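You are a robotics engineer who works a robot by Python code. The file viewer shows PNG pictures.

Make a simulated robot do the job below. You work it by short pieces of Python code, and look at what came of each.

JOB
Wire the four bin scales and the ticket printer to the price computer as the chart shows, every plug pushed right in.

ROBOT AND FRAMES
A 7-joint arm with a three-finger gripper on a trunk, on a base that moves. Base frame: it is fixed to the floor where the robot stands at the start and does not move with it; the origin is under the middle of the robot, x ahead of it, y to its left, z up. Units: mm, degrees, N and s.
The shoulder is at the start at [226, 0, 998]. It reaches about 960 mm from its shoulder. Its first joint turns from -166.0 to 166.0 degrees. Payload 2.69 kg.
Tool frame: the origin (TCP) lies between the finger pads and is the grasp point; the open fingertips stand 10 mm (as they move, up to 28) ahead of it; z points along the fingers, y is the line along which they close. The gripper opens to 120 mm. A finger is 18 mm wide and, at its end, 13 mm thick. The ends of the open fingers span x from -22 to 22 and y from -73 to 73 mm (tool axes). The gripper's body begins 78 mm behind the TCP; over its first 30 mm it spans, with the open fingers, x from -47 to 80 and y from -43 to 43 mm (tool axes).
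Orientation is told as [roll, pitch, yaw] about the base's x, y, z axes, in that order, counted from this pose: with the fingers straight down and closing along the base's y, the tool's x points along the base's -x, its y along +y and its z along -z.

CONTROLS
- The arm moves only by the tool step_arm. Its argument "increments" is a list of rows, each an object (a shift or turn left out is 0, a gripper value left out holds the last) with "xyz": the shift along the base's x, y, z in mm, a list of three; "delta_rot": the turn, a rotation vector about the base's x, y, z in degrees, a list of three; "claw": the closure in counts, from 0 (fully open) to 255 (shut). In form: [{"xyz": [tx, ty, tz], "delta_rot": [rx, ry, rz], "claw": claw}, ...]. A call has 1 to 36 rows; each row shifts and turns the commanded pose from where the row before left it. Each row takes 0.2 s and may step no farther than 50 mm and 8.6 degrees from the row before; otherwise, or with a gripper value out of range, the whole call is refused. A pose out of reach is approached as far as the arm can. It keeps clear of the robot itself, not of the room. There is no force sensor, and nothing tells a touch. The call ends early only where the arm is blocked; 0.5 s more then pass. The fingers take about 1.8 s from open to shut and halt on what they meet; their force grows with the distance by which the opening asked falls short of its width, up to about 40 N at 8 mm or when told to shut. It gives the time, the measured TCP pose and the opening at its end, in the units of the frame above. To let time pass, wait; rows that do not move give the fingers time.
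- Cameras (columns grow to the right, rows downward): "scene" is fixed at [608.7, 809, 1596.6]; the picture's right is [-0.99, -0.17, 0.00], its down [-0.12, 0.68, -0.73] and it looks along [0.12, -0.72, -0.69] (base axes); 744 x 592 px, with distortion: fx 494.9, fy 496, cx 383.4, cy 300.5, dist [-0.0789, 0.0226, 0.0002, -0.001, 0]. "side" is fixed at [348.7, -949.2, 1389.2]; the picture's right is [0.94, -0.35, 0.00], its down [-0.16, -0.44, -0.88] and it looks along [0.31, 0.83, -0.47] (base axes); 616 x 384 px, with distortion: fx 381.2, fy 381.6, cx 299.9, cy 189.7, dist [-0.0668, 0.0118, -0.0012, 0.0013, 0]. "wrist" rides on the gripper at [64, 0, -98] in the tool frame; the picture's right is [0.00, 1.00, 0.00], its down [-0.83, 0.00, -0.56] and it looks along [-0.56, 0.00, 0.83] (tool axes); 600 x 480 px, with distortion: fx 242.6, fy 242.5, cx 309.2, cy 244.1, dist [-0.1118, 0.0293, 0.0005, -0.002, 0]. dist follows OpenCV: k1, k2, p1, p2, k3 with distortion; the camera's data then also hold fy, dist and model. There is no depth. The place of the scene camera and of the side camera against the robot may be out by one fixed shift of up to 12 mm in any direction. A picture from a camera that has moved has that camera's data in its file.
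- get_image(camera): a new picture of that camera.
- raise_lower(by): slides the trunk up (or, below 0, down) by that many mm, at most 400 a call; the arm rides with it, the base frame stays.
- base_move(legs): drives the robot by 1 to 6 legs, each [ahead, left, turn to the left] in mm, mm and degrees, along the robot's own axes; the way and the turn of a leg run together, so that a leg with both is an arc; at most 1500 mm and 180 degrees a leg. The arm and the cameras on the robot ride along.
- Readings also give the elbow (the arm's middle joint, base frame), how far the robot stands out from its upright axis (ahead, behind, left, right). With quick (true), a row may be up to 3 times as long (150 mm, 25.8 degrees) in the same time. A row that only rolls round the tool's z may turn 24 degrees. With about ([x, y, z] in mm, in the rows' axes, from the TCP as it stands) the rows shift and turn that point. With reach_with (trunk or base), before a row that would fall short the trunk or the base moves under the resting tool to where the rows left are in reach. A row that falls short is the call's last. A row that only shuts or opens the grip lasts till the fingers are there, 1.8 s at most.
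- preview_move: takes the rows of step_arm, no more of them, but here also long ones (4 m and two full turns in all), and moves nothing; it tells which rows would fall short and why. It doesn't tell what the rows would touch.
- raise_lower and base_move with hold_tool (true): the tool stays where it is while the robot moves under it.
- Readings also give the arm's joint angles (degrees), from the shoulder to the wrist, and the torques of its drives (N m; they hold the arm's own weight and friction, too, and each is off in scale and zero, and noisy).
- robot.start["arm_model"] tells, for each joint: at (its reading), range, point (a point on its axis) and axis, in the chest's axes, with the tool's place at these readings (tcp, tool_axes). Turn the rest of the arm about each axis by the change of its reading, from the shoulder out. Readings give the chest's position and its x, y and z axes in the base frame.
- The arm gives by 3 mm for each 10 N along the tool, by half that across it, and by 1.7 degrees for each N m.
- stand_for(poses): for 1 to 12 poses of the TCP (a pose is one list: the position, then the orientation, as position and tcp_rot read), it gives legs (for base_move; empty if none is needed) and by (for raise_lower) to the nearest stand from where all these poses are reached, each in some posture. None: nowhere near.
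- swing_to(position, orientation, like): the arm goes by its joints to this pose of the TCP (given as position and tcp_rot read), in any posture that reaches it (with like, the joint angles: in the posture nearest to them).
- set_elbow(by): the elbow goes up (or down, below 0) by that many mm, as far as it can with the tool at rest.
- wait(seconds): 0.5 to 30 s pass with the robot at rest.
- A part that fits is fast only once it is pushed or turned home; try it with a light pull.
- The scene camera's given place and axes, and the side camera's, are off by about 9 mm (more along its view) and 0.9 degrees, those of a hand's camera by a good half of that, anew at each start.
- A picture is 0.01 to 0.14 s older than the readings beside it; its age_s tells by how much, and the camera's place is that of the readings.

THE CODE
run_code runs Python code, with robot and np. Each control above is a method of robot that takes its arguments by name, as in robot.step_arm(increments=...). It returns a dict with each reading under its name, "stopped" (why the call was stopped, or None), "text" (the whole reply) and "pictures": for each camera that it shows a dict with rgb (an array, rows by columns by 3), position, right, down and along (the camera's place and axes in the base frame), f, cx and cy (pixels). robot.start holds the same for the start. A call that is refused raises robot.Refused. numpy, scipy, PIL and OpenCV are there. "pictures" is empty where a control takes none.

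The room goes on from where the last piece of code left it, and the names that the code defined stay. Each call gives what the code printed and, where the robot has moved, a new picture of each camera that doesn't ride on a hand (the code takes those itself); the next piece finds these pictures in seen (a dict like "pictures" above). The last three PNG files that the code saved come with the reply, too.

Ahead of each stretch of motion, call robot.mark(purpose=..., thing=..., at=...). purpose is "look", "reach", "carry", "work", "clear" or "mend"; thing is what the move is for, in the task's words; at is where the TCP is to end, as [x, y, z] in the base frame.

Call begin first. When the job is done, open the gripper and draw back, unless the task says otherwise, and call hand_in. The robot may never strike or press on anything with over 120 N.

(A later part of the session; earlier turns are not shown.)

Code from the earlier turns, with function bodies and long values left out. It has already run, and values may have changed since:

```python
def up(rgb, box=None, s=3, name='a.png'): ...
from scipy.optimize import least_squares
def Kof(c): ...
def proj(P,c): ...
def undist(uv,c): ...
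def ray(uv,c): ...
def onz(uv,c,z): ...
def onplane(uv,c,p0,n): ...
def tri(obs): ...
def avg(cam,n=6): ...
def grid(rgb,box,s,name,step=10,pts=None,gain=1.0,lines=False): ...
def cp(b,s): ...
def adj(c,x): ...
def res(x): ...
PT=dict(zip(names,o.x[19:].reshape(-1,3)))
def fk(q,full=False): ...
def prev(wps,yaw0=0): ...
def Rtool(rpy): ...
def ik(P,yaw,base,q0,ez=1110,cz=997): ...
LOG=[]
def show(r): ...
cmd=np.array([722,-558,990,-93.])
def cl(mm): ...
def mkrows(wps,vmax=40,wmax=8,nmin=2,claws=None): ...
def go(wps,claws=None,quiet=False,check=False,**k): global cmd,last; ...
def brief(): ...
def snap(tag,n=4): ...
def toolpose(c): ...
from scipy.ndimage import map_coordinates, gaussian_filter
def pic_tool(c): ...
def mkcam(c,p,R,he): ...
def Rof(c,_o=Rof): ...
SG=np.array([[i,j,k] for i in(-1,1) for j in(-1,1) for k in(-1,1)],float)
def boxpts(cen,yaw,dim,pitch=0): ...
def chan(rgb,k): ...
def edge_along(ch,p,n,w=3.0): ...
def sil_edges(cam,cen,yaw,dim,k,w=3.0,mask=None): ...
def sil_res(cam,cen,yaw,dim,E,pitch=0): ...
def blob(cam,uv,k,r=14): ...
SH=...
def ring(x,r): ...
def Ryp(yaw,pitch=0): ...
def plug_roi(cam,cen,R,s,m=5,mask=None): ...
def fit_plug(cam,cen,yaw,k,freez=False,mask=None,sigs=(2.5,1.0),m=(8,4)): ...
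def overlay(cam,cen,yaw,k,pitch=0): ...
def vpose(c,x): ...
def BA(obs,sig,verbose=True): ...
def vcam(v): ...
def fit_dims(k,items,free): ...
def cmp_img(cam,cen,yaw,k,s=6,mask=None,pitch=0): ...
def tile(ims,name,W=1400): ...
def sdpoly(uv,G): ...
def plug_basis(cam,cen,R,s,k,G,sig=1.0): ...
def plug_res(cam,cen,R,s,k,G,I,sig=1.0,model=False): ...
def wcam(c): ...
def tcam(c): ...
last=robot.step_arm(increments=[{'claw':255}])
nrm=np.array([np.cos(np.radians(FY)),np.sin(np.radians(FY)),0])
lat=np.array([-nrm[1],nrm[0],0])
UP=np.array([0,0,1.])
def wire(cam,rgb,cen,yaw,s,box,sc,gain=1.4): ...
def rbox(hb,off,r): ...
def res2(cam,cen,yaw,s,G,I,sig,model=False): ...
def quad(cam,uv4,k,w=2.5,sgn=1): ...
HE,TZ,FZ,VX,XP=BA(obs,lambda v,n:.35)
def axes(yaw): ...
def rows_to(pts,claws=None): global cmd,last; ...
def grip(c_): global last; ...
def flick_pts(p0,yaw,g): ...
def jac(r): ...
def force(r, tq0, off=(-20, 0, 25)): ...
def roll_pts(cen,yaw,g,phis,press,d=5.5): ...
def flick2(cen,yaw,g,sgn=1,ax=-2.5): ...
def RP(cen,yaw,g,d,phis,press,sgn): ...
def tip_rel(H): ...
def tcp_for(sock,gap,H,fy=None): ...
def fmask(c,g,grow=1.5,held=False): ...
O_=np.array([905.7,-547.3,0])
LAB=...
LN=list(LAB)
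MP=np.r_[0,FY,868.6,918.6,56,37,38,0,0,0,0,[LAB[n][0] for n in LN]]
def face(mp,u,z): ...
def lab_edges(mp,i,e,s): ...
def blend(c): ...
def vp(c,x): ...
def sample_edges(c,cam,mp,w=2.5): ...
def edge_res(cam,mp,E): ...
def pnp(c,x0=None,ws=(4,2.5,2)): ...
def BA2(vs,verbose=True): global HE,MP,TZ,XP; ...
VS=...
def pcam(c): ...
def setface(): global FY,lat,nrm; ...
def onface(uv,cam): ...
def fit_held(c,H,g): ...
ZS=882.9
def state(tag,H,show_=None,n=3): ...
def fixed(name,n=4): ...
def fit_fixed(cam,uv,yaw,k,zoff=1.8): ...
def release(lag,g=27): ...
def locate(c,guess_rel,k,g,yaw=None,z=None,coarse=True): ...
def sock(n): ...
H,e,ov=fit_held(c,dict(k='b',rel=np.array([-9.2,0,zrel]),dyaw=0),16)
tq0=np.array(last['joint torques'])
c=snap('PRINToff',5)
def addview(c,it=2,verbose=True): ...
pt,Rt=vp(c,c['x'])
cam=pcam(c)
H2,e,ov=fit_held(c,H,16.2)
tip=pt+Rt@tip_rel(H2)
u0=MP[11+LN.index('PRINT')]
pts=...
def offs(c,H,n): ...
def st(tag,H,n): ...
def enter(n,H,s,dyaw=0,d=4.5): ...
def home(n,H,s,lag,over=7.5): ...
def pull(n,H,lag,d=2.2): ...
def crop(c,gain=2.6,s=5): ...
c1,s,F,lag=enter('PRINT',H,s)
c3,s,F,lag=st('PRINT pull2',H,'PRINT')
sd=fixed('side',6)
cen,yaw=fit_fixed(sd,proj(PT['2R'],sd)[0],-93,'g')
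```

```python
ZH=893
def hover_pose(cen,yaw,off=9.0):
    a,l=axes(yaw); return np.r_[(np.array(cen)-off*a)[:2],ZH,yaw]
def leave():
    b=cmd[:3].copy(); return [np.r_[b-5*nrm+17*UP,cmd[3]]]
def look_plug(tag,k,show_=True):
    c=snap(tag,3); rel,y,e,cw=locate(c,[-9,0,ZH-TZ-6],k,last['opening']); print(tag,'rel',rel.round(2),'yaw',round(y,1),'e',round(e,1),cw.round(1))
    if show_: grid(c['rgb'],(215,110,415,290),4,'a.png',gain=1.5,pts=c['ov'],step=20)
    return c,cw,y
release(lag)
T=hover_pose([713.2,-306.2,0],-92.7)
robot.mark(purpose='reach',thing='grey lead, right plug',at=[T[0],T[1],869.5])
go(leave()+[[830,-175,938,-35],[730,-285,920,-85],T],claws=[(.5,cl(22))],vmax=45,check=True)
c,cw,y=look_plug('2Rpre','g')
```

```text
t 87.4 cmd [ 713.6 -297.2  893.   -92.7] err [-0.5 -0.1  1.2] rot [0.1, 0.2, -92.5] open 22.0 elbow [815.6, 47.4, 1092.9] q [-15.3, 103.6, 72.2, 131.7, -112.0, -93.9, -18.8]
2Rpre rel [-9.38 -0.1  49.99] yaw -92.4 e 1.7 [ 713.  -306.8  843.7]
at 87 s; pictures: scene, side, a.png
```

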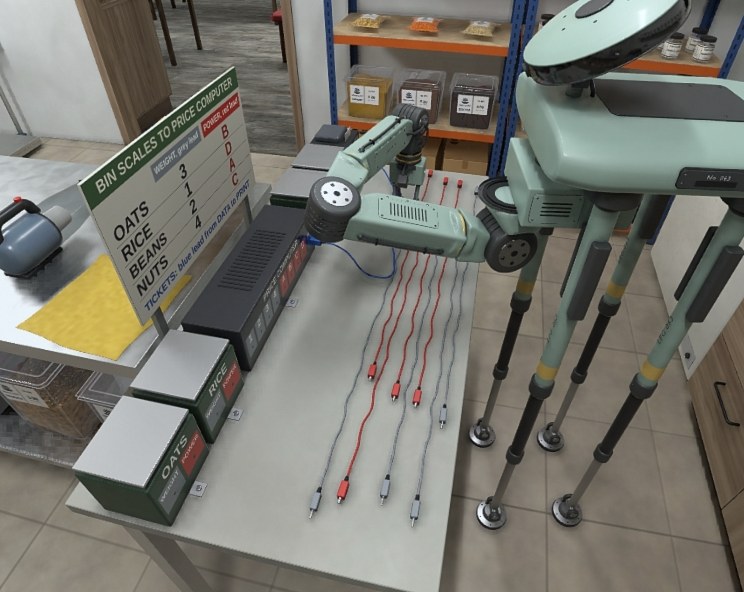

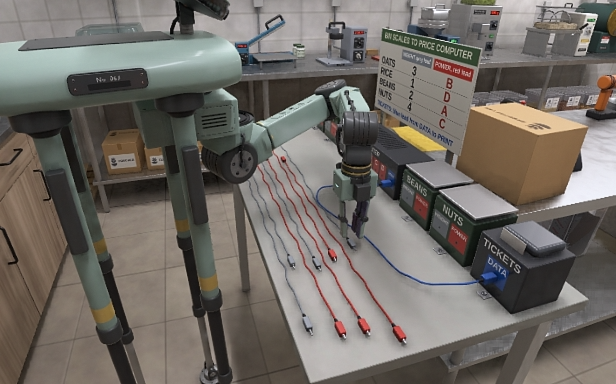

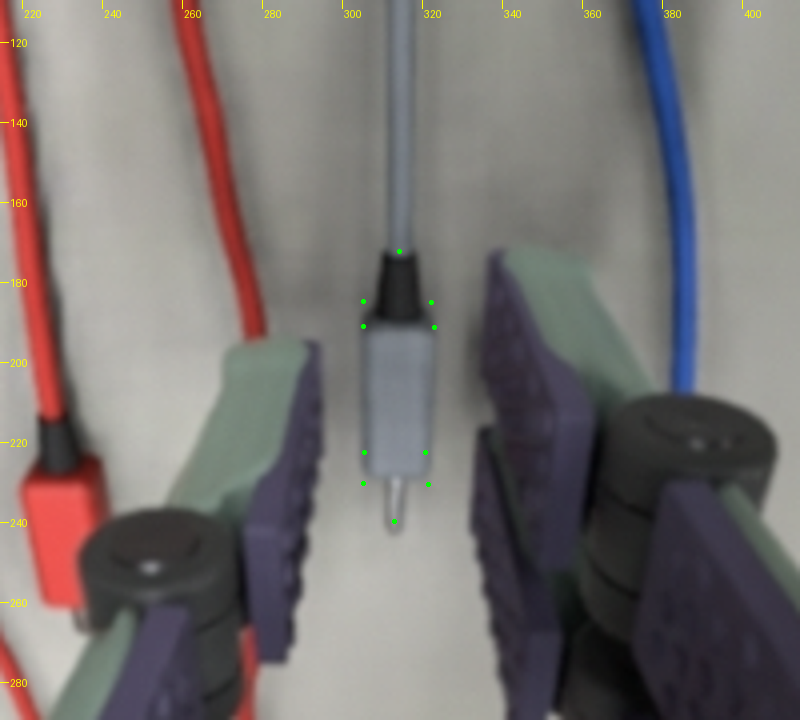

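```python
ZG=869.6
def grasp(cw,y,k,off=9.0,side=0,z=None,tag=''):
    a,l=axes(y); p=np.r_[(cw-off*a+side*l)[:2],ZG if z is None else z]; q=cmd.copy()
    rows_to([np.r_[q[:2]+(p[:2]-q[:2])*f,q[2]+(p[2]-q[2])*g,q[3]+(y-q[3])*f] for f,g in[(.5,.2),(.9,.55),(1,.85),(1,1)]])
    o=grip(255); c=snap(tag+'grip',3); zrel=blend(c)[0][2]-TZ-SH[k][2]/2
    H,e,ov=fit_held(c,dict(k=k,rel=np.array([-off,0,zrel]),dyaw=0),o); print(' grip',o,'rel',H['rel'].round(2),'dyaw',round(H['dyaw'],1),'e',round(e,1),'zerr',round(blend(c)[0][2]-cmd[2],1))
    H['img']=grid(c['rgb'],(285,170,345,290),5,None,gain=1.6,pts=ov); H['c']=c
    return H
H=grasp(cw,y,'g',side=1.3,tag='2R')
grid(H['c']['rgb'],(290,175,340,275),9,'a.png',gain=1.6,step=5)
```

```text
grip 12.4 rel [-8.29 -0.31 25.28] dyaw -0.6 e 2.1 zerr -0.7
at 90 s; pictures: scene, side, a.png
```

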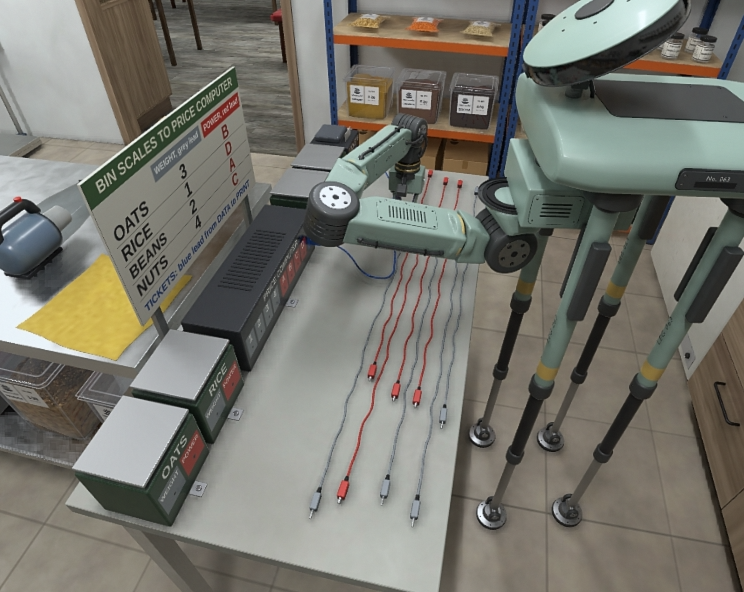

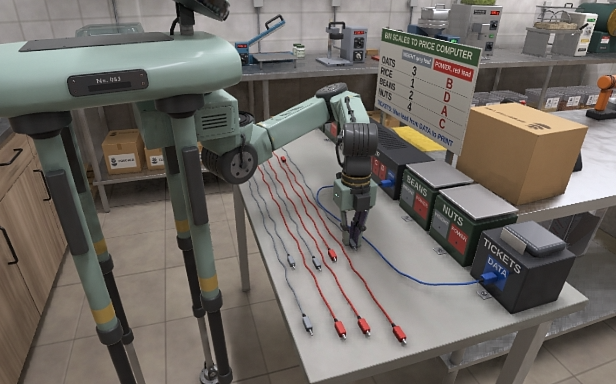

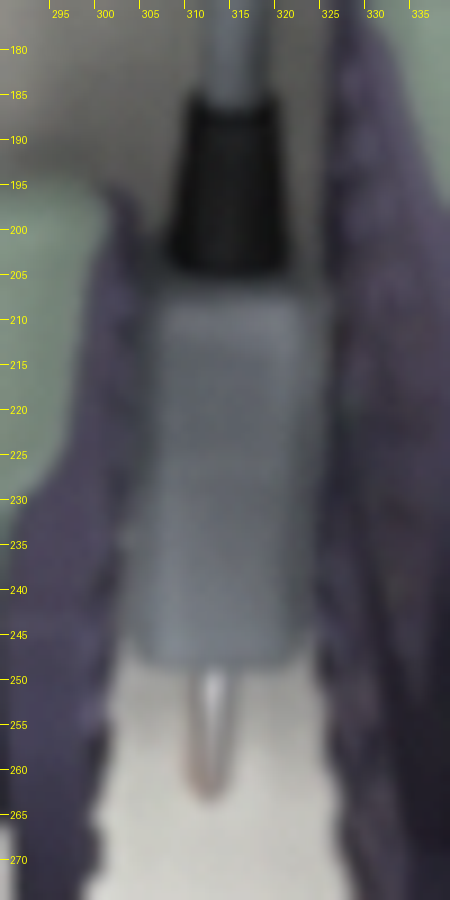

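```python
SH['g']=np.array([28,12,12,13,3.5,3.5,10,3.8,2.6,2.0])
def centre_profile(c,u0,v0,v1,half=4):
    a=c['rgb'][v0:v1,int(u0-half):int(u0+half)+1].astype(float).mean(1); return a
def xat(c,uv,z):
    cam=tcam(c); return onz(uv,cam,z)[0]
cg=H['c']; cb=[x for x in LOG if x['tag']=='1Lgrip3'][0]
for nm,c_,zr,h,vf,vj,vt in[('blue',cb,24.35,8,253.6,189.8,266.3),('grey',cg,25.0,6,249,186.6,263.6)]:
    print(nm,'front',xat(c_,(313,vf),zr-h)[0],'junction',xat(c_,(315,vj),zr-2.1)[0],'tip',xat(c_,(313,vt),zr-(4 if nm=='blue' else 1.2))[0])
H2,e,ov=fit_held(cg,dict(k='g',rel=np.array([-8,0,25.0]),dyaw=0),12.4); print(H2,e)
print([ (x['tag'],(np.array(x['read']['position'])-x['cmd'][:3]).round(1),(pic_tool(x)[0]-x['cmd'][:3]).round(1)) for x in LOG[-2:]])
```

```text
blue front -22.055349381468226 junction 14.366240191663309 tip -34.78089191056403
grey front -20.68417067865277 junction 15.856146204874122 tip -35.40794721508866
{'k': 'g', 'rel': array([-7.893, -0.373, 25.   ]), 'dyaw': np.float64(-0.6871435765128844)} 2.0105620128071204
[('2Rpre', array([-0.5, -0.1,  1.2]), array([-0.2, -1.1,  1. ])), ('2Rgrip', array([ 1.2,  0.2, -2. ]), array([ 0.7,  0.3, -0.2]))]
at 90 s; pictures: none, as the robot has not moved
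```

```python
SH['g'][3]=13.8; H.update(H2)
def standoff(n,H,via,gap=7,vmax=36):
    global tq0
    T=tcp_for(sock(n),gap,H)
    robot.mark(purpose='carry',thing={'g':'grey','r':'red'}[H['k']]+' lead plug to '+n,at=list(tcp_for(sock(n),-SH[H['k']][3],H)[:3]))
    go(list(via)+[T-np.r_[10*nrm-2*UP,0],T],vmax=vmax,check=True); tq0=np.array(last['joint torques'])
    c=snap(n+' off',5); addview(c,1,False); s=offs(c,H,n); cam=pcam(c); pt,Rt=vp(c,c['x'])
    tip=pt+Rt@tip_rel(H); print(n,'offset',s.round(2),'edges',len(c['E']),'x',c['x'].round(2))
    c['img']=grid(c['rgb'],(290,235,340,290),10,None,gain=2.6,step=5,pts=list(proj([tip,sock(n)],cam)))
    tile([c['img'],grid(c['rgb'],(285,170,345,290),5,None,gain=2.4),H['img']],'a.png'); return c,s
c,s=standoff('NUTS_W',H,[[716,-299,892,-88],[775,-335,922,-45]])
```

```text
t 92.8 cmd [ 871.1 -362.3  907.9   -1.9] err [0.6 0.7 0.7] rot [-0.2, -0.2, -2.2] open 12.4 elbow [822.0, -5.3, 1113.3] q [-6.9, 107.7, 83.2, 100.6, -108.4, -93.0, -85.2]
NUTS_W offset [-6.35 -0.3  -0.1 ] edges 206 x [-0.18 -0.32 -0.69 -0.02  0.   -0.04]
at 93 s; pictures: scene, side, a.png
```

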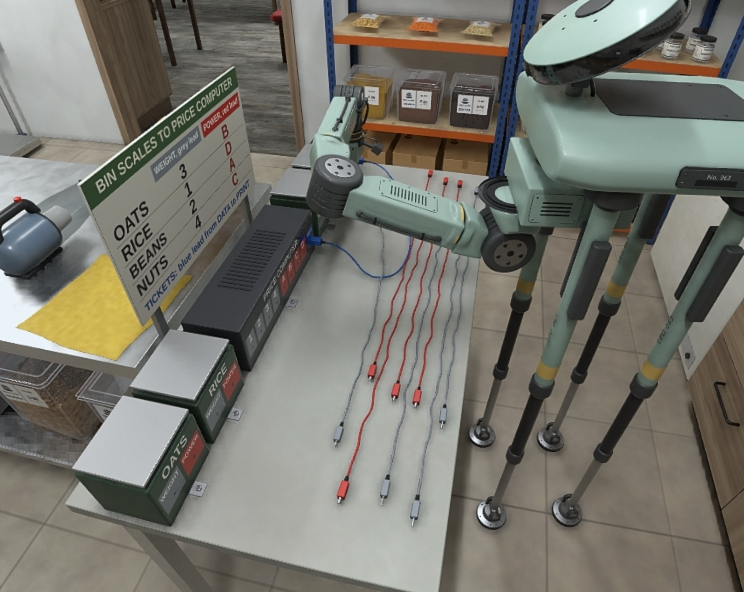

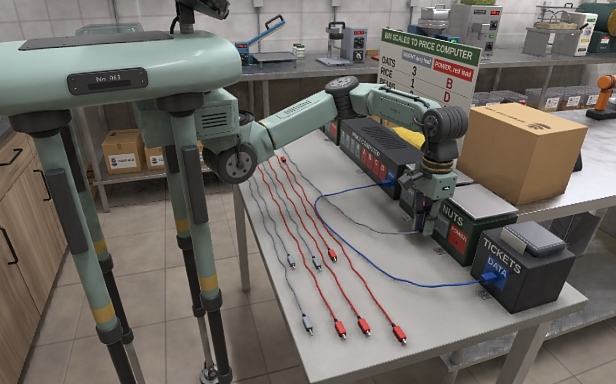

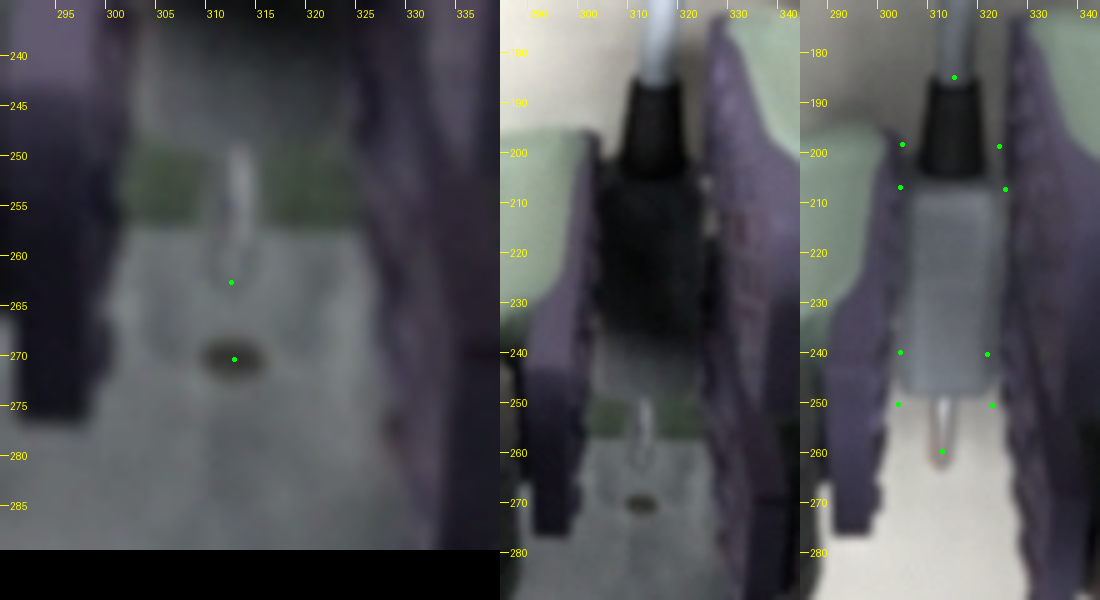

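```python
def insert(n,H,s,dyaw=0,pulld=3.0,over=7.5):
    global lag
    c1,s,F,lag=enter(n,H,s,dyaw)
    if s[0]<1.3: tile([crop(c1,s=8)],'a.png'); print('NOT ENTERED'); return False
    c2,s2,F,lag=home(n,H,s,lag,over)
    if s2[0]<SH[H['k']][3]-2: tile([crop(x) for x in(c1,c2)],'a.png'); print('SHORT'); return False
    c3,s3,F,lag=pull(n,H,lag,pulld); tile([crop(x) for x in(c1,c2,c3)],'a.png')
    ok=s2[0]-s3[0]<.5; print('HOLDS' if ok else 'CAME OUT'); return ok
s[1]+=.1
insert('NUTS_W',H,s)
```

```text
NUTS_W in depth,du,dz [ 3.66 -0.08  0.42] F [ 3.4 -1.9 -0.1] lag 0.2
  NUTS_W home depth,du,dz [13.54 -0.21  0.41] F [18.7 -4.2  0.8] lag 7.6
  NUTS_W pull depth,du,dz [13.51 -0.21  0.47] F [-3.8 -0.2 -1.2] lag -2.7
HOLDS
at 96 s; pictures: scene, side, a.png
```

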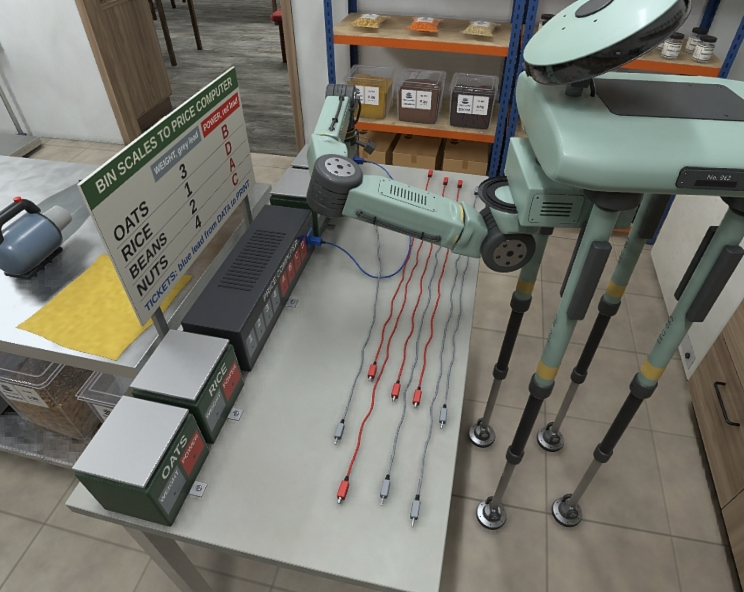

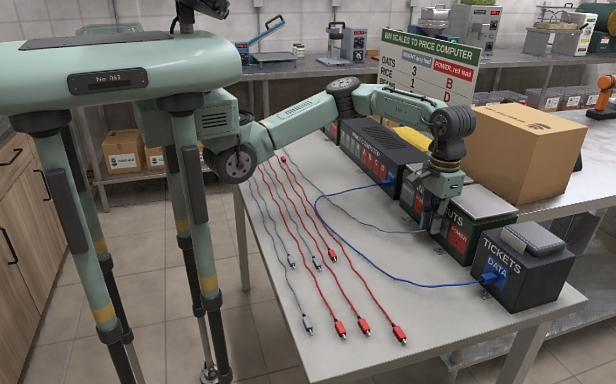

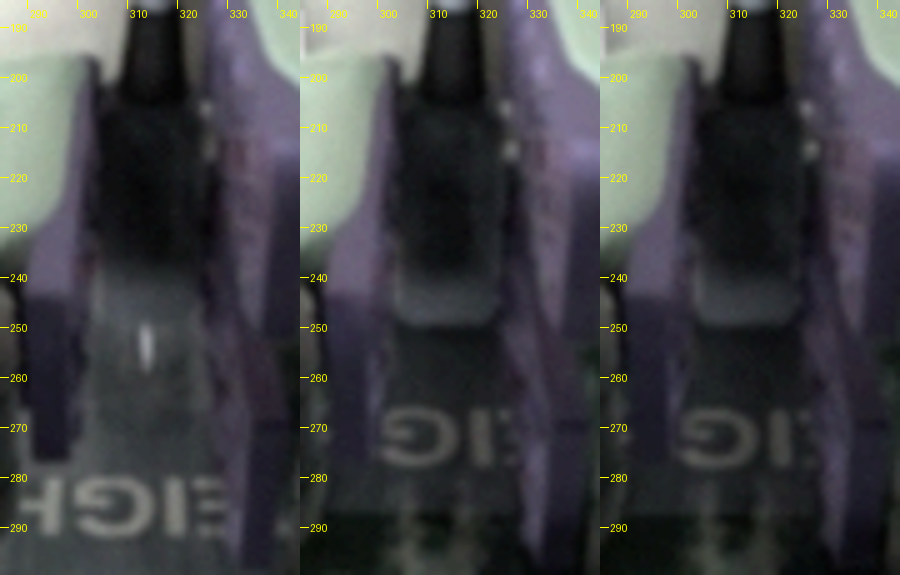

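```python
sc=fixed('scene'); cen,yaw=fit_fixed(sc,(339,432),87,'g'); print(cen,yaw)
OFFL=np.array([-1.2,-3,0])
release(lag,23)
T=hover_pose(cen+OFFL,yaw,9.4)
robot.mark(purpose='reach',thing='grey lead, left plug',at=[T[0],T[1],869.6])
go(leave()+[[850,-320,945,8],[815,0,950,45],[765,310,925,82],T],vmax=48,check=True)
c,cw,y=look_plug('2Lpre','g')
```

```text
[743.738 357.58  845.863] 87.05829614221551
t 100.8 cmd [742.1 345.2 893.   87.1] err [-0.2  0.2 -2.7] rot [-0.2, 0.0, 87.0] open 23.3 elbow [386.5, 287.0, 1070.2] q [-102.6, 99.9, 78.8, 104.5, -102.5, -98.0, -82.9]
2Lpre rel [-8.8   1.64 46.8 ] yaw 84.0 e 2.0 [742.4 353.9 844.1]
at 101 s; pictures: scene, side, a.png
```

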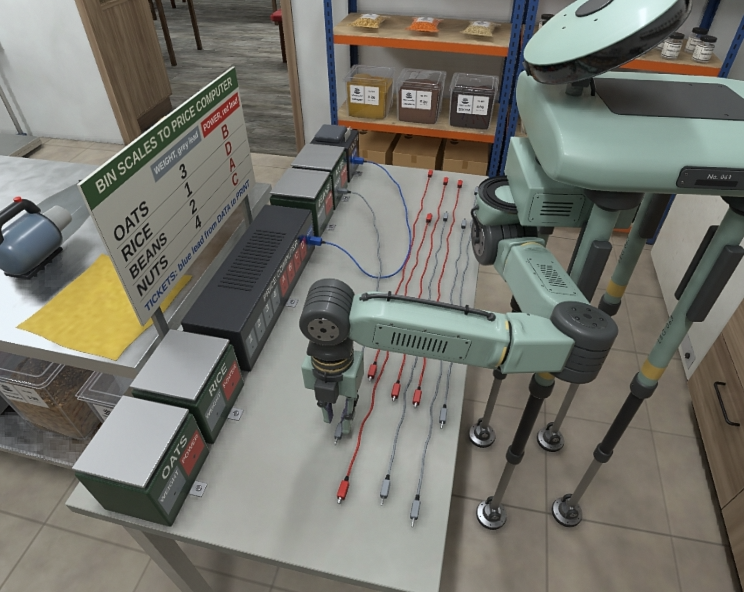

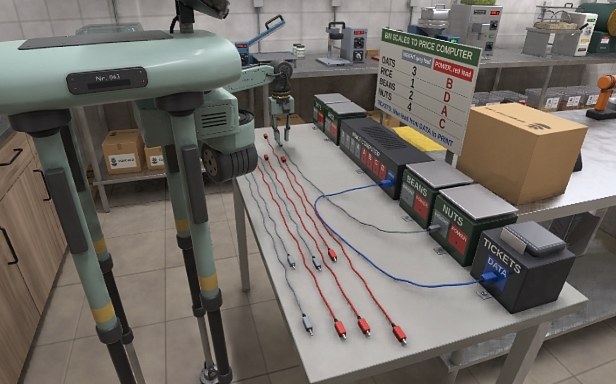

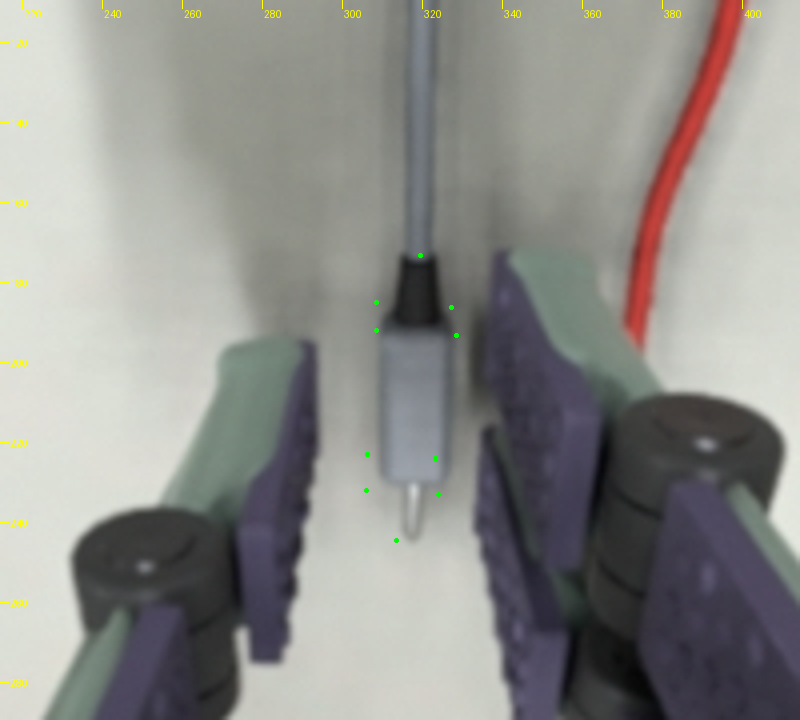

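```python
SH['r']=np.array([28,14,14,10,5.5,5.5,10,4,2.7,2.1])
def vis(k):
    s=SH[k].copy(); s[0]-=.6; s[1:3]-=1.0; s[6]+=.3; return s
def fit_plug(cam,cen,yaw,k,freez=False,mask=None,sigs=(2.5,1.0),m=(8,4)):
    s=vis(k); cen=np.array(cen,float)
    for sig,mm in zip(sigs,m):
        G,I=plug_roi(cam,cen,Ryp(yaw),s,mm,mask)
        if sig>1.5: I=gaussian_filter(cam['rgb'].astype(float),(np.sqrt(sig*sig-1),)*2+(0,))[G[:,1].astype(int),G[:,0].astype(int)]
        P=lambda x:cen+[x[0]-1,x[1]-1,0]; best=None
        for dy in((0,) if sig>1.5 else (0,-2.5,2.5)):
            o=least_squares(lambda x:np.r_[plug_res(cam,P(x),Ryp(yaw+x[2]-10),s,k,G,I,sig),(x[2]-10)*(8 if sig>1.5 else .5)],np.array([1,1,10+dy]),diff_step=[.03,.03,.006],max_nfev=20)
            if best is None or o.cost<best.cost: best=o
        o=best; cen=P(o.x); yaw+=o.x[2]-10
    return cen,yaw,np.sqrt(np.mean(o.fun**2))
def overlay(cam,cen,yaw,k,pitch=0):
    s=vis(k); L,W,H,PL=s[:4]
    return proj(cen+np.vstack([(SG*s[:3]/2)[SG[:,2]>0],[[L/2+PL,0,0],[-L/2-s[6],0,0]]])@Ryp(yaw,pitch).T,cam)
rel,y,e,cw=locate(c,[-9,1.5,47],'g',23.3); print(rel,y,e,cw)
ims=[grid(c['rgb'],(290,160,345,255),6,None,gain=1.5,pts=c['ov'])]
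for tag,k,g_,yy in[('2Rpre','g',22,-92.7),('1Lpre','bn',21.5,86.5)]:
    x=[x for x in LOG if x['tag']==tag][0]
    if k=='bn': SH['b']=SH['bn'].copy(); k='b'
    print(locate(x,[-8,-1,50],k,g_,yaw=yy)); ims.append(grid(x['rgb'],(290,160,345,255),6,None,gain=1.5,pts=x['ov']))
SH['b']=SH['bw'].copy()
print(fit_held(cg,dict(k='g',rel=np.array([-8,0,25.4]),dyaw=0),12.4)[:2]); print(fit_held(cb,dict(k='b',rel=np.array([-9,0,24.2]),dyaw=0),16.2)[:2])
tile(ims,'a.png')
```

```text
[-8.692  2.541 46.797] 86.59247778171007 1.8187066293068332 [741.538 353.839 844.063]
(array([-9.004, -0.134, 49.578]), np.float64(-92.46926221996671), np.float64(1.588394104598744), array([ 712.99 , -306.399,  844.063]))
(array([-5.74 , -3.031, 49.773]), np.float64(86.34174460271879), np.float64(3.277136007065695), array([758.303, 175.245, 846.063]))
({'k': 'g', 'rel': array([-8.096, -0.376, 25.4  ]), 'dyaw': np.float64(-0.7240127840873729)}, np.float64(1.9585926544904948))
({'k': 'b', 'rel': array([-9.725, -0.299, 24.2  ]), 'dyaw': np.float64(-0.3001674336043987)}, np.float64(3.4664036374987464))
at 101 s; pictures: a.png
```

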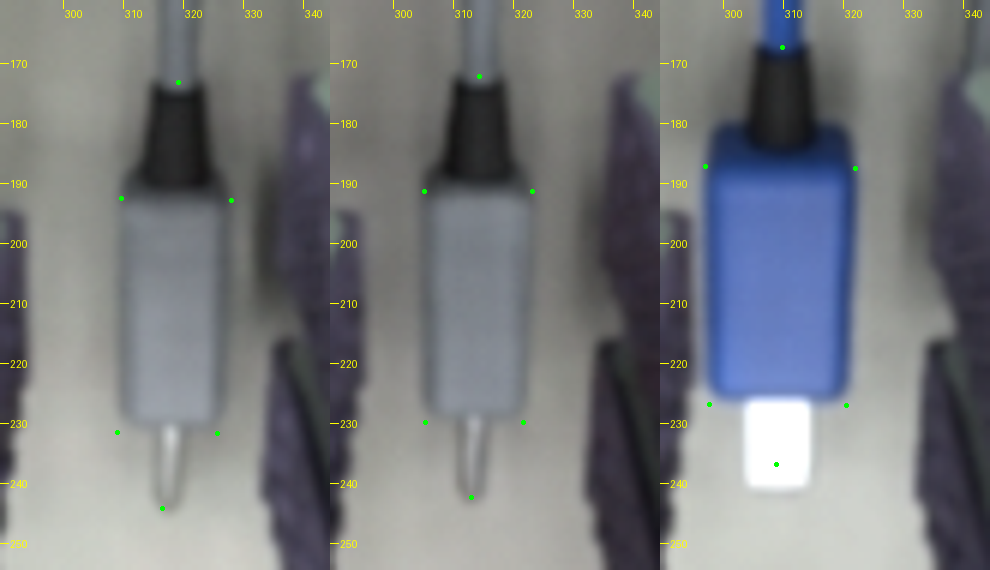

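```python
def grasp(cw,y,k,off=9.4,side=0,z=None,tag=''):
    a,l=axes(y); p=np.r_[(cw-off*a+side*l)[:2],ZG if z is None else z]; q=cmd.copy()
    rows_to([np.r_[q[:2]+(p[:2]-q[:2])*f,q[2]+(p[2]-q[2])*g,q[3]+(y-q[3])*f] for f,g in[(.5,.22),(.9,.58),(1,.86),(1,1)]])
    o=grip(255); c=snap(tag+'grip',3); dz=(pic_tool(c)[0][2]+last['position'][2])/2-cmd[2]; zrel=cmd[2]+(.4 if abs(dz)<1.3 else .7)*dz-TZ-SH[k][2]/2
    H,e,ov=fit_held(c,dict(k=k,rel=np.array([-off,0,zrel]),dyaw=0),o); print(' grip',o,'rel',H['rel'].round(2),'dyaw',round(H['dyaw'],1),'e',round(e,1),'zerr',round(dz,1))
    H['img']=grid(c['rgb'],(285,170,345,290),5,None,gain=1.6,pts=ov); H['c']=c
    H['ok']=abs(o-SH[k][1]-.3)<1.3 and -12.5<H['rel'][0]<-7.6 and abs(H['dyaw'])<6
    if not H['ok']: H['img'].save('a.png'); raise RuntimeError('check the grip')
    return H
rel,y,e,cw=locate(c,[-9,2.5,47],'g',23.3,coarse=False)
H=grasp(cw,y,'g',tag='2L')
c,s=standoff('4',H,[[748,348,893,76],[825,322,920,18],[872,235,925,-22],[874,160,918,-22]])
```

```text
grip 11.9 rel [-10.01  -0.12  25.13] dyaw -0.7 e 2.0 zerr -1.0
t 107.5 cmd [890.2 103.  908.   -1.9] err [ 1.3  0.1 -0.6] rot [0.0, 0.0, -2.0] open 11.9 elbow [573.9, 272.4, 1104.6] q [-72.1, 106.0, 78.7, 111.6, -109.0, -94.2, -31.9]
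4 offset [-5.07  0.97  0.13] edges 375 x [ 0.15  0.17  0.38 -0.04 -0.01 -0.02]
at 108 s; pictures: scene, side, a.png
```

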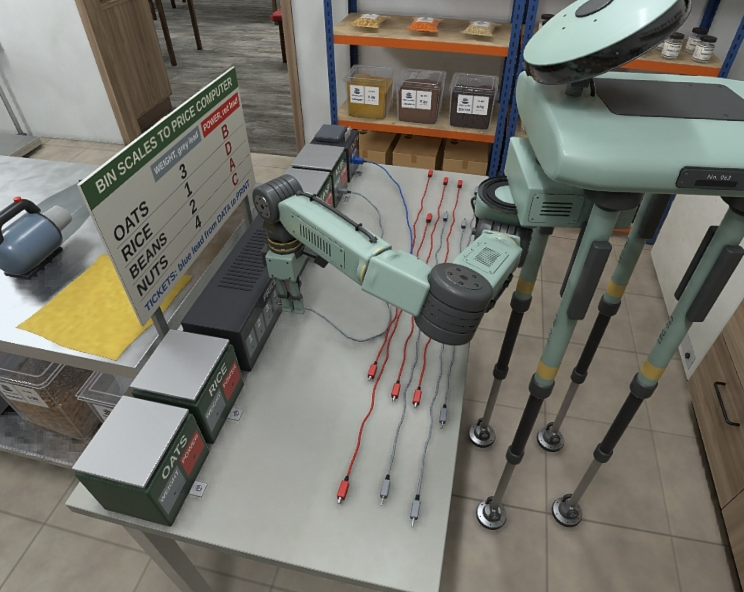

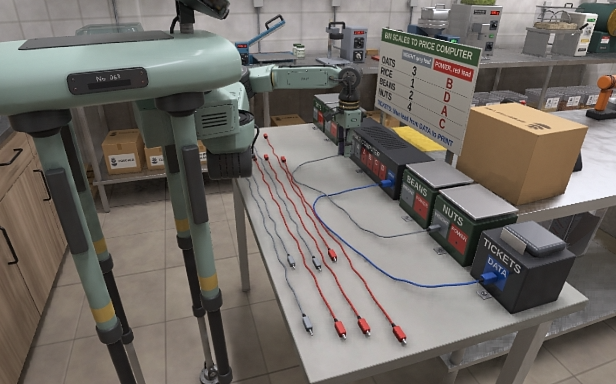

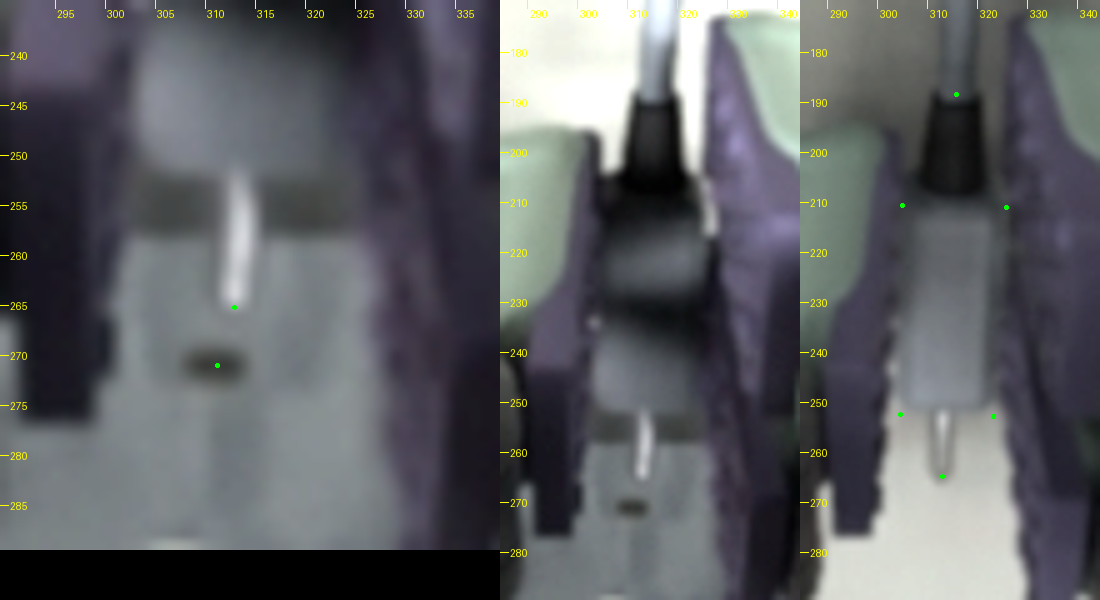

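```python
def sock_du(c,n):
    cam=pcam(c); u,v=proj(sock(n),cam)[0]; xs=np.arange(-7,7.01,.25); lum=c['rgb'].astype(float).mean(2) if LAB[n][1]=='l' else c['rgb'][...,0].astype(float)
    pr=np.mean([map_coordinates(lum,[np.full(len(xs),v+d),u+xs],order=1) for d in(-.5,0,.5,1)],0); bg=np.linspace(pr[:4].mean(),pr[-4:].mean(),len(xs)); w=np.clip(bg-pr-.3*(bg-pr).max(),0,None)
    return float(onface((u+w@xs/w.sum(),v),cam)[0,0]-MP[11+LN.index(n)])
du=sock_du(c,'4'); print(du); s[1]-=du
insert('4',H,s)
grid(c['rgb'],(0,200,600,380),2,'b.png',step=50,gain=1.4)
```

```text
-0.1854613766820421
  4 in depth,du,dz [3.23 0.05 0.36] F [ 1.5 -0.7 -0. ] lag -0.0
  4 home depth,du,dz [13.7   0.04  0.27] F [20.8 -1.6 -1. ] lag 7.2
  4 pull depth,du,dz [13.69  0.04  0.41] F [-4.8 -1.5  2.8] lag -2.5
HOLDS
at 111 s; pictures: scene, side, a.png, b.png
```

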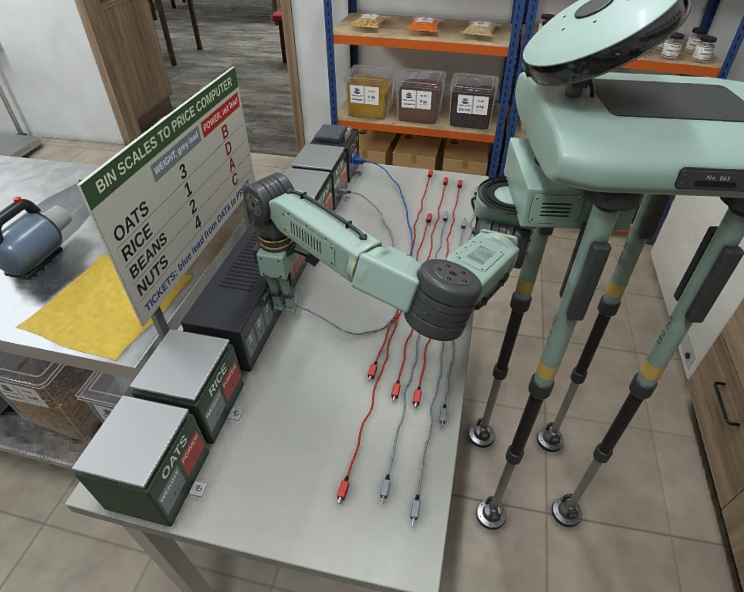

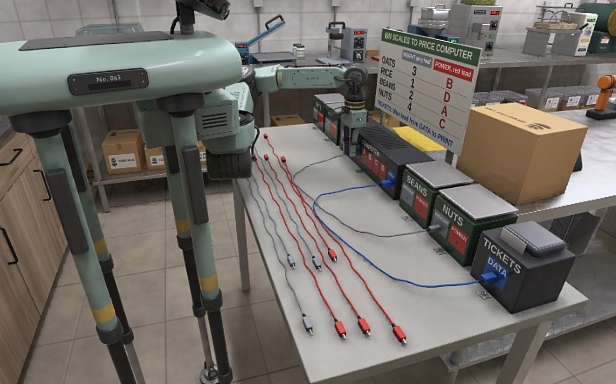

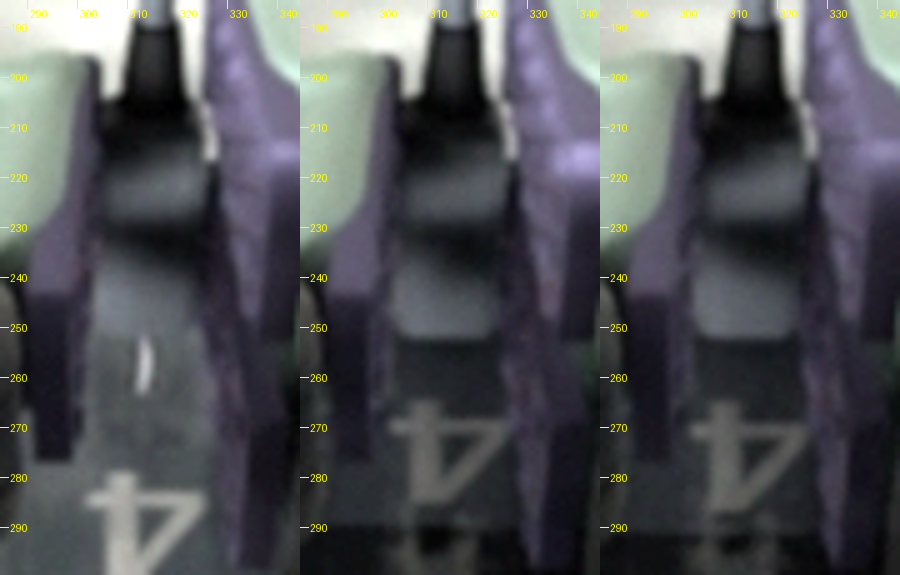

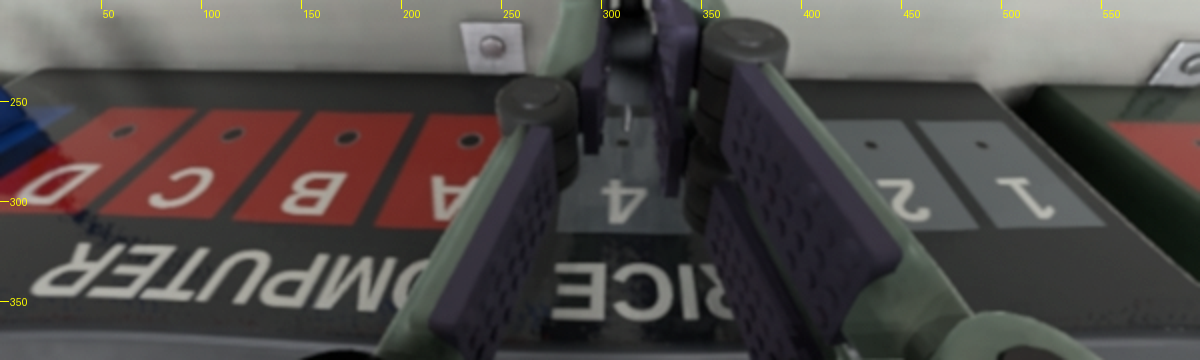

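```python
sc=fixed('scene'); cen,yaw=fit_fixed(sc,(372,371),87,'r'); print(cen,yaw)
OFFL=np.array([-1.8,-3.3,0])
T=hover_pose(cen+OFFL,yaw,9.4)
def reach_plug(T,via,k,tag,thing,gnew,g0):
    release(lag,g0)
    robot.mark(purpose='reach',thing=thing,at=[T[0],T[1],869.6])
    go(leave()+list(via)+[T],claws=[(.5,cl(gnew))] if abs(gnew-g0)>=3.4 else None,vmax=46,check=True)
    return look_plug(tag,k)
c,cw,y=reach_plug(T,[[840,135,935,30],[735,200,918,80]],'r','3Lpre','red lead, left plug',23,23)
```

```text
[710.159 217.73  846.629] 83.91069293796293
t 114.7 cmd [707.4 205.1 893.   83.9] err [0.6 0.4 0.4] rot [-0.1, -0.1, 83.6] open 22.9 elbow [349.0, 260.9, 1111.6] q [-110.5, 107.3, 75.1, 129.7, -112.7, -89.8, -97.2]
3Lpre rel [-8.15  0.69 48.07] yaw 84.2 e 3.3 [708.2 213.6 844.8]
at 115 s; pictures: scene, side, a.png
```

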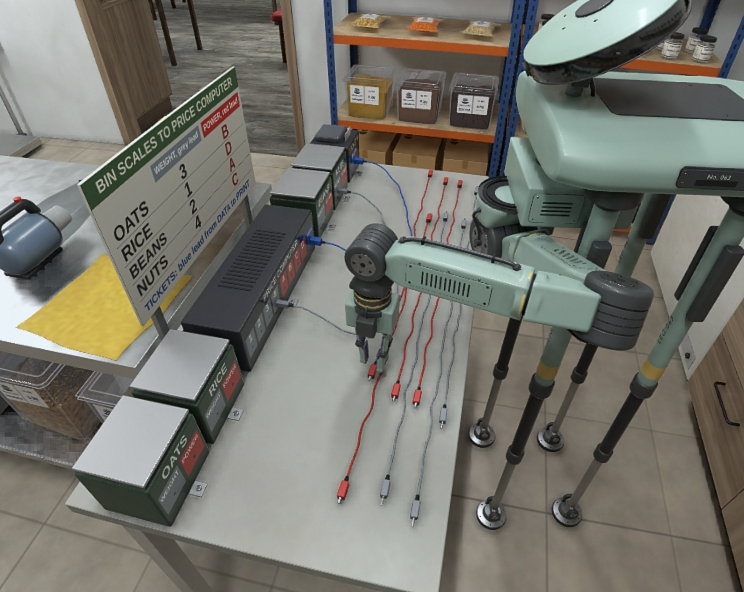

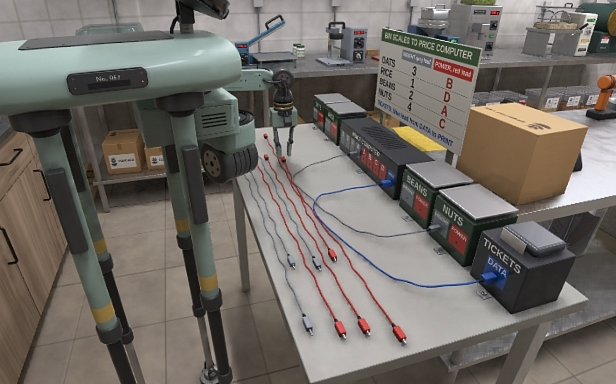

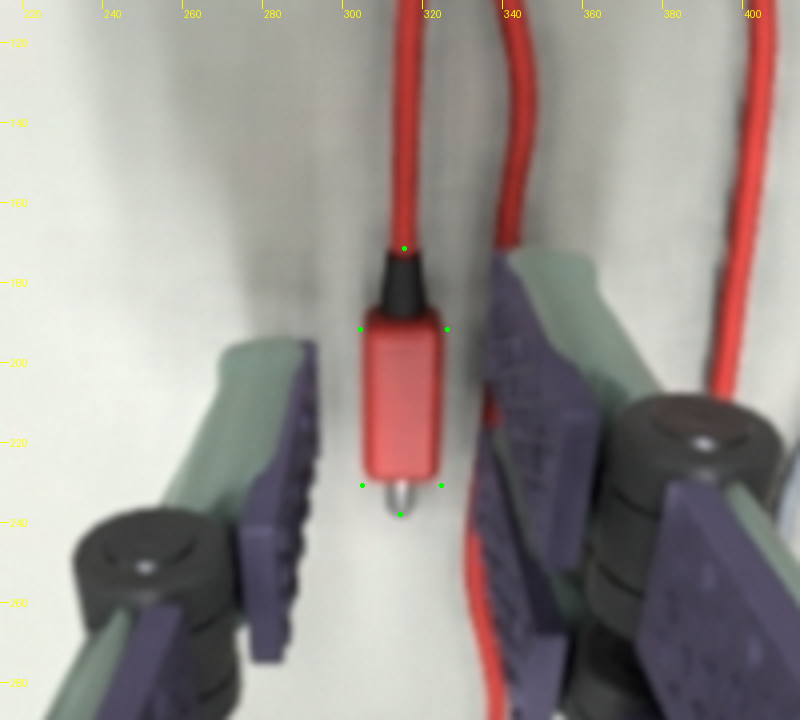

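```python
SH['r']=np.array([28,13,13,9.5,5.5,5.5,10,4,2.7,2.1])
rel,y,e,cw=locate(c,[-8,.7,48],'r',22.9,coarse=False); print(rel,y,e)
H=grasp(cw,y,'r',z=872.2,side=-.8,tag='3L')
c,s=standoff('C',H,[[714,208,895,74],[800,190,922,18],[862,105,928,-22],[868,25,920,-22]])
print(sock_du(c,'C'))
```

```text
[-8.484  0.601 48.57 ] 83.96946698325988 3.528810742378735
 grip 13.4 rel [-9.66 -0.32 28.07] dyaw -0.4 e 3.4 zerr 0.5
t 121.4 cmd [888.2 -32.1 911.   -2.1] err [-0.7  0.6 -0.4] rot [-0.2, -0.1, -2.5] open 13.4 elbow [648.5, 238.8, 1123.3] q [-58.5, 108.9, 77.5, 117.4, -112.5, -91.8, -51.0]
C offset [-7.07 -0.32  0.13] edges 293 x [ 0.08 -0.22  0.14  0.03 -0.    0.02]
0.1917890302518117
at 121 s; pictures: scene, side, a.png
```

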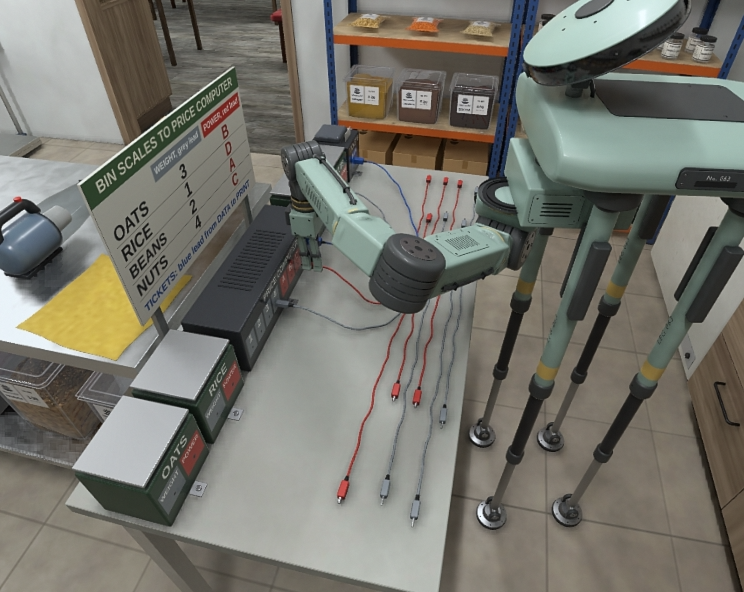

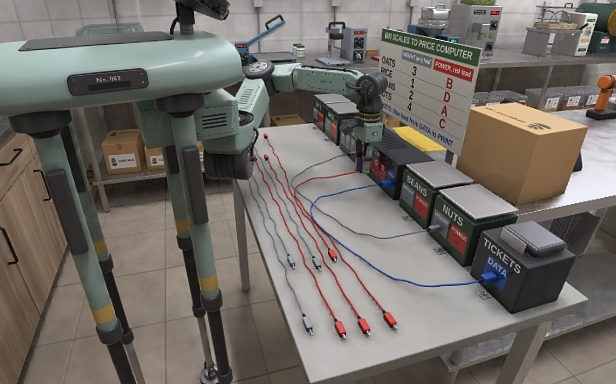

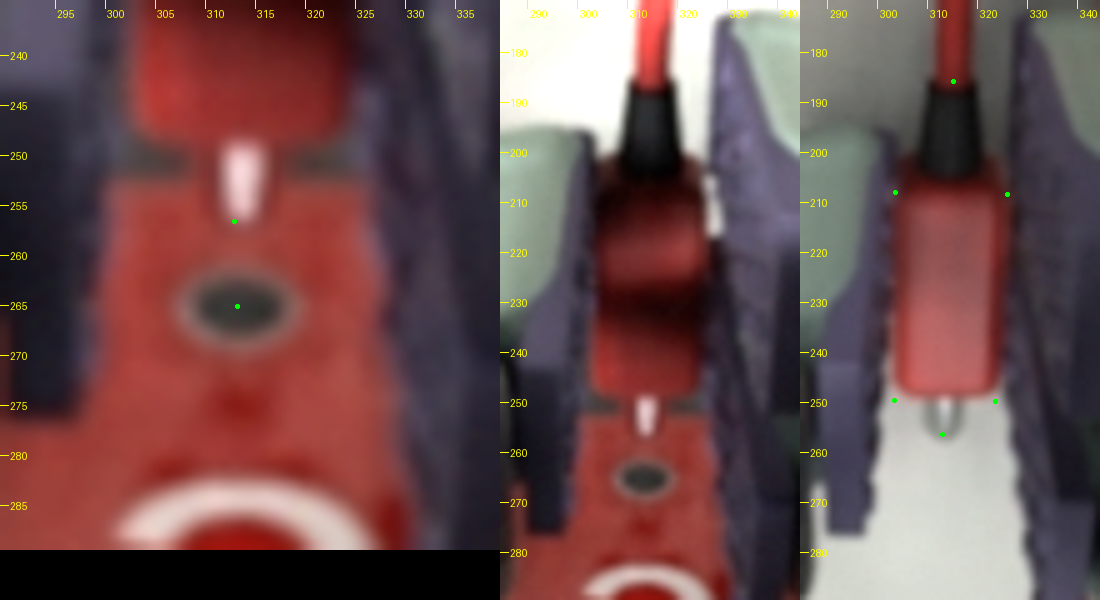

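```python
s[1]=-.16
insert('C',H,s)
sd=fixed('side',6); grid(sd['rgb'],(230,130,460,350),5,'b.png',step=20,gain=1.15)
```

```text
C in depth,du,dz [ 3.11 -0.14 -0.06] F [ 5.5 -0.  -0.3] lag 1.3
  C home depth,du,dz [ 9.73 -0.1  -0.21] F [22.4 -0.3 -0.6] lag 6.9
  C pull depth,du,dz [ 9.76 -0.06 -0.08] F [-4.   2.   1.9] lag -2.5
HOLDS
at 124 s; pictures: scene, side, a.png, b.png
```

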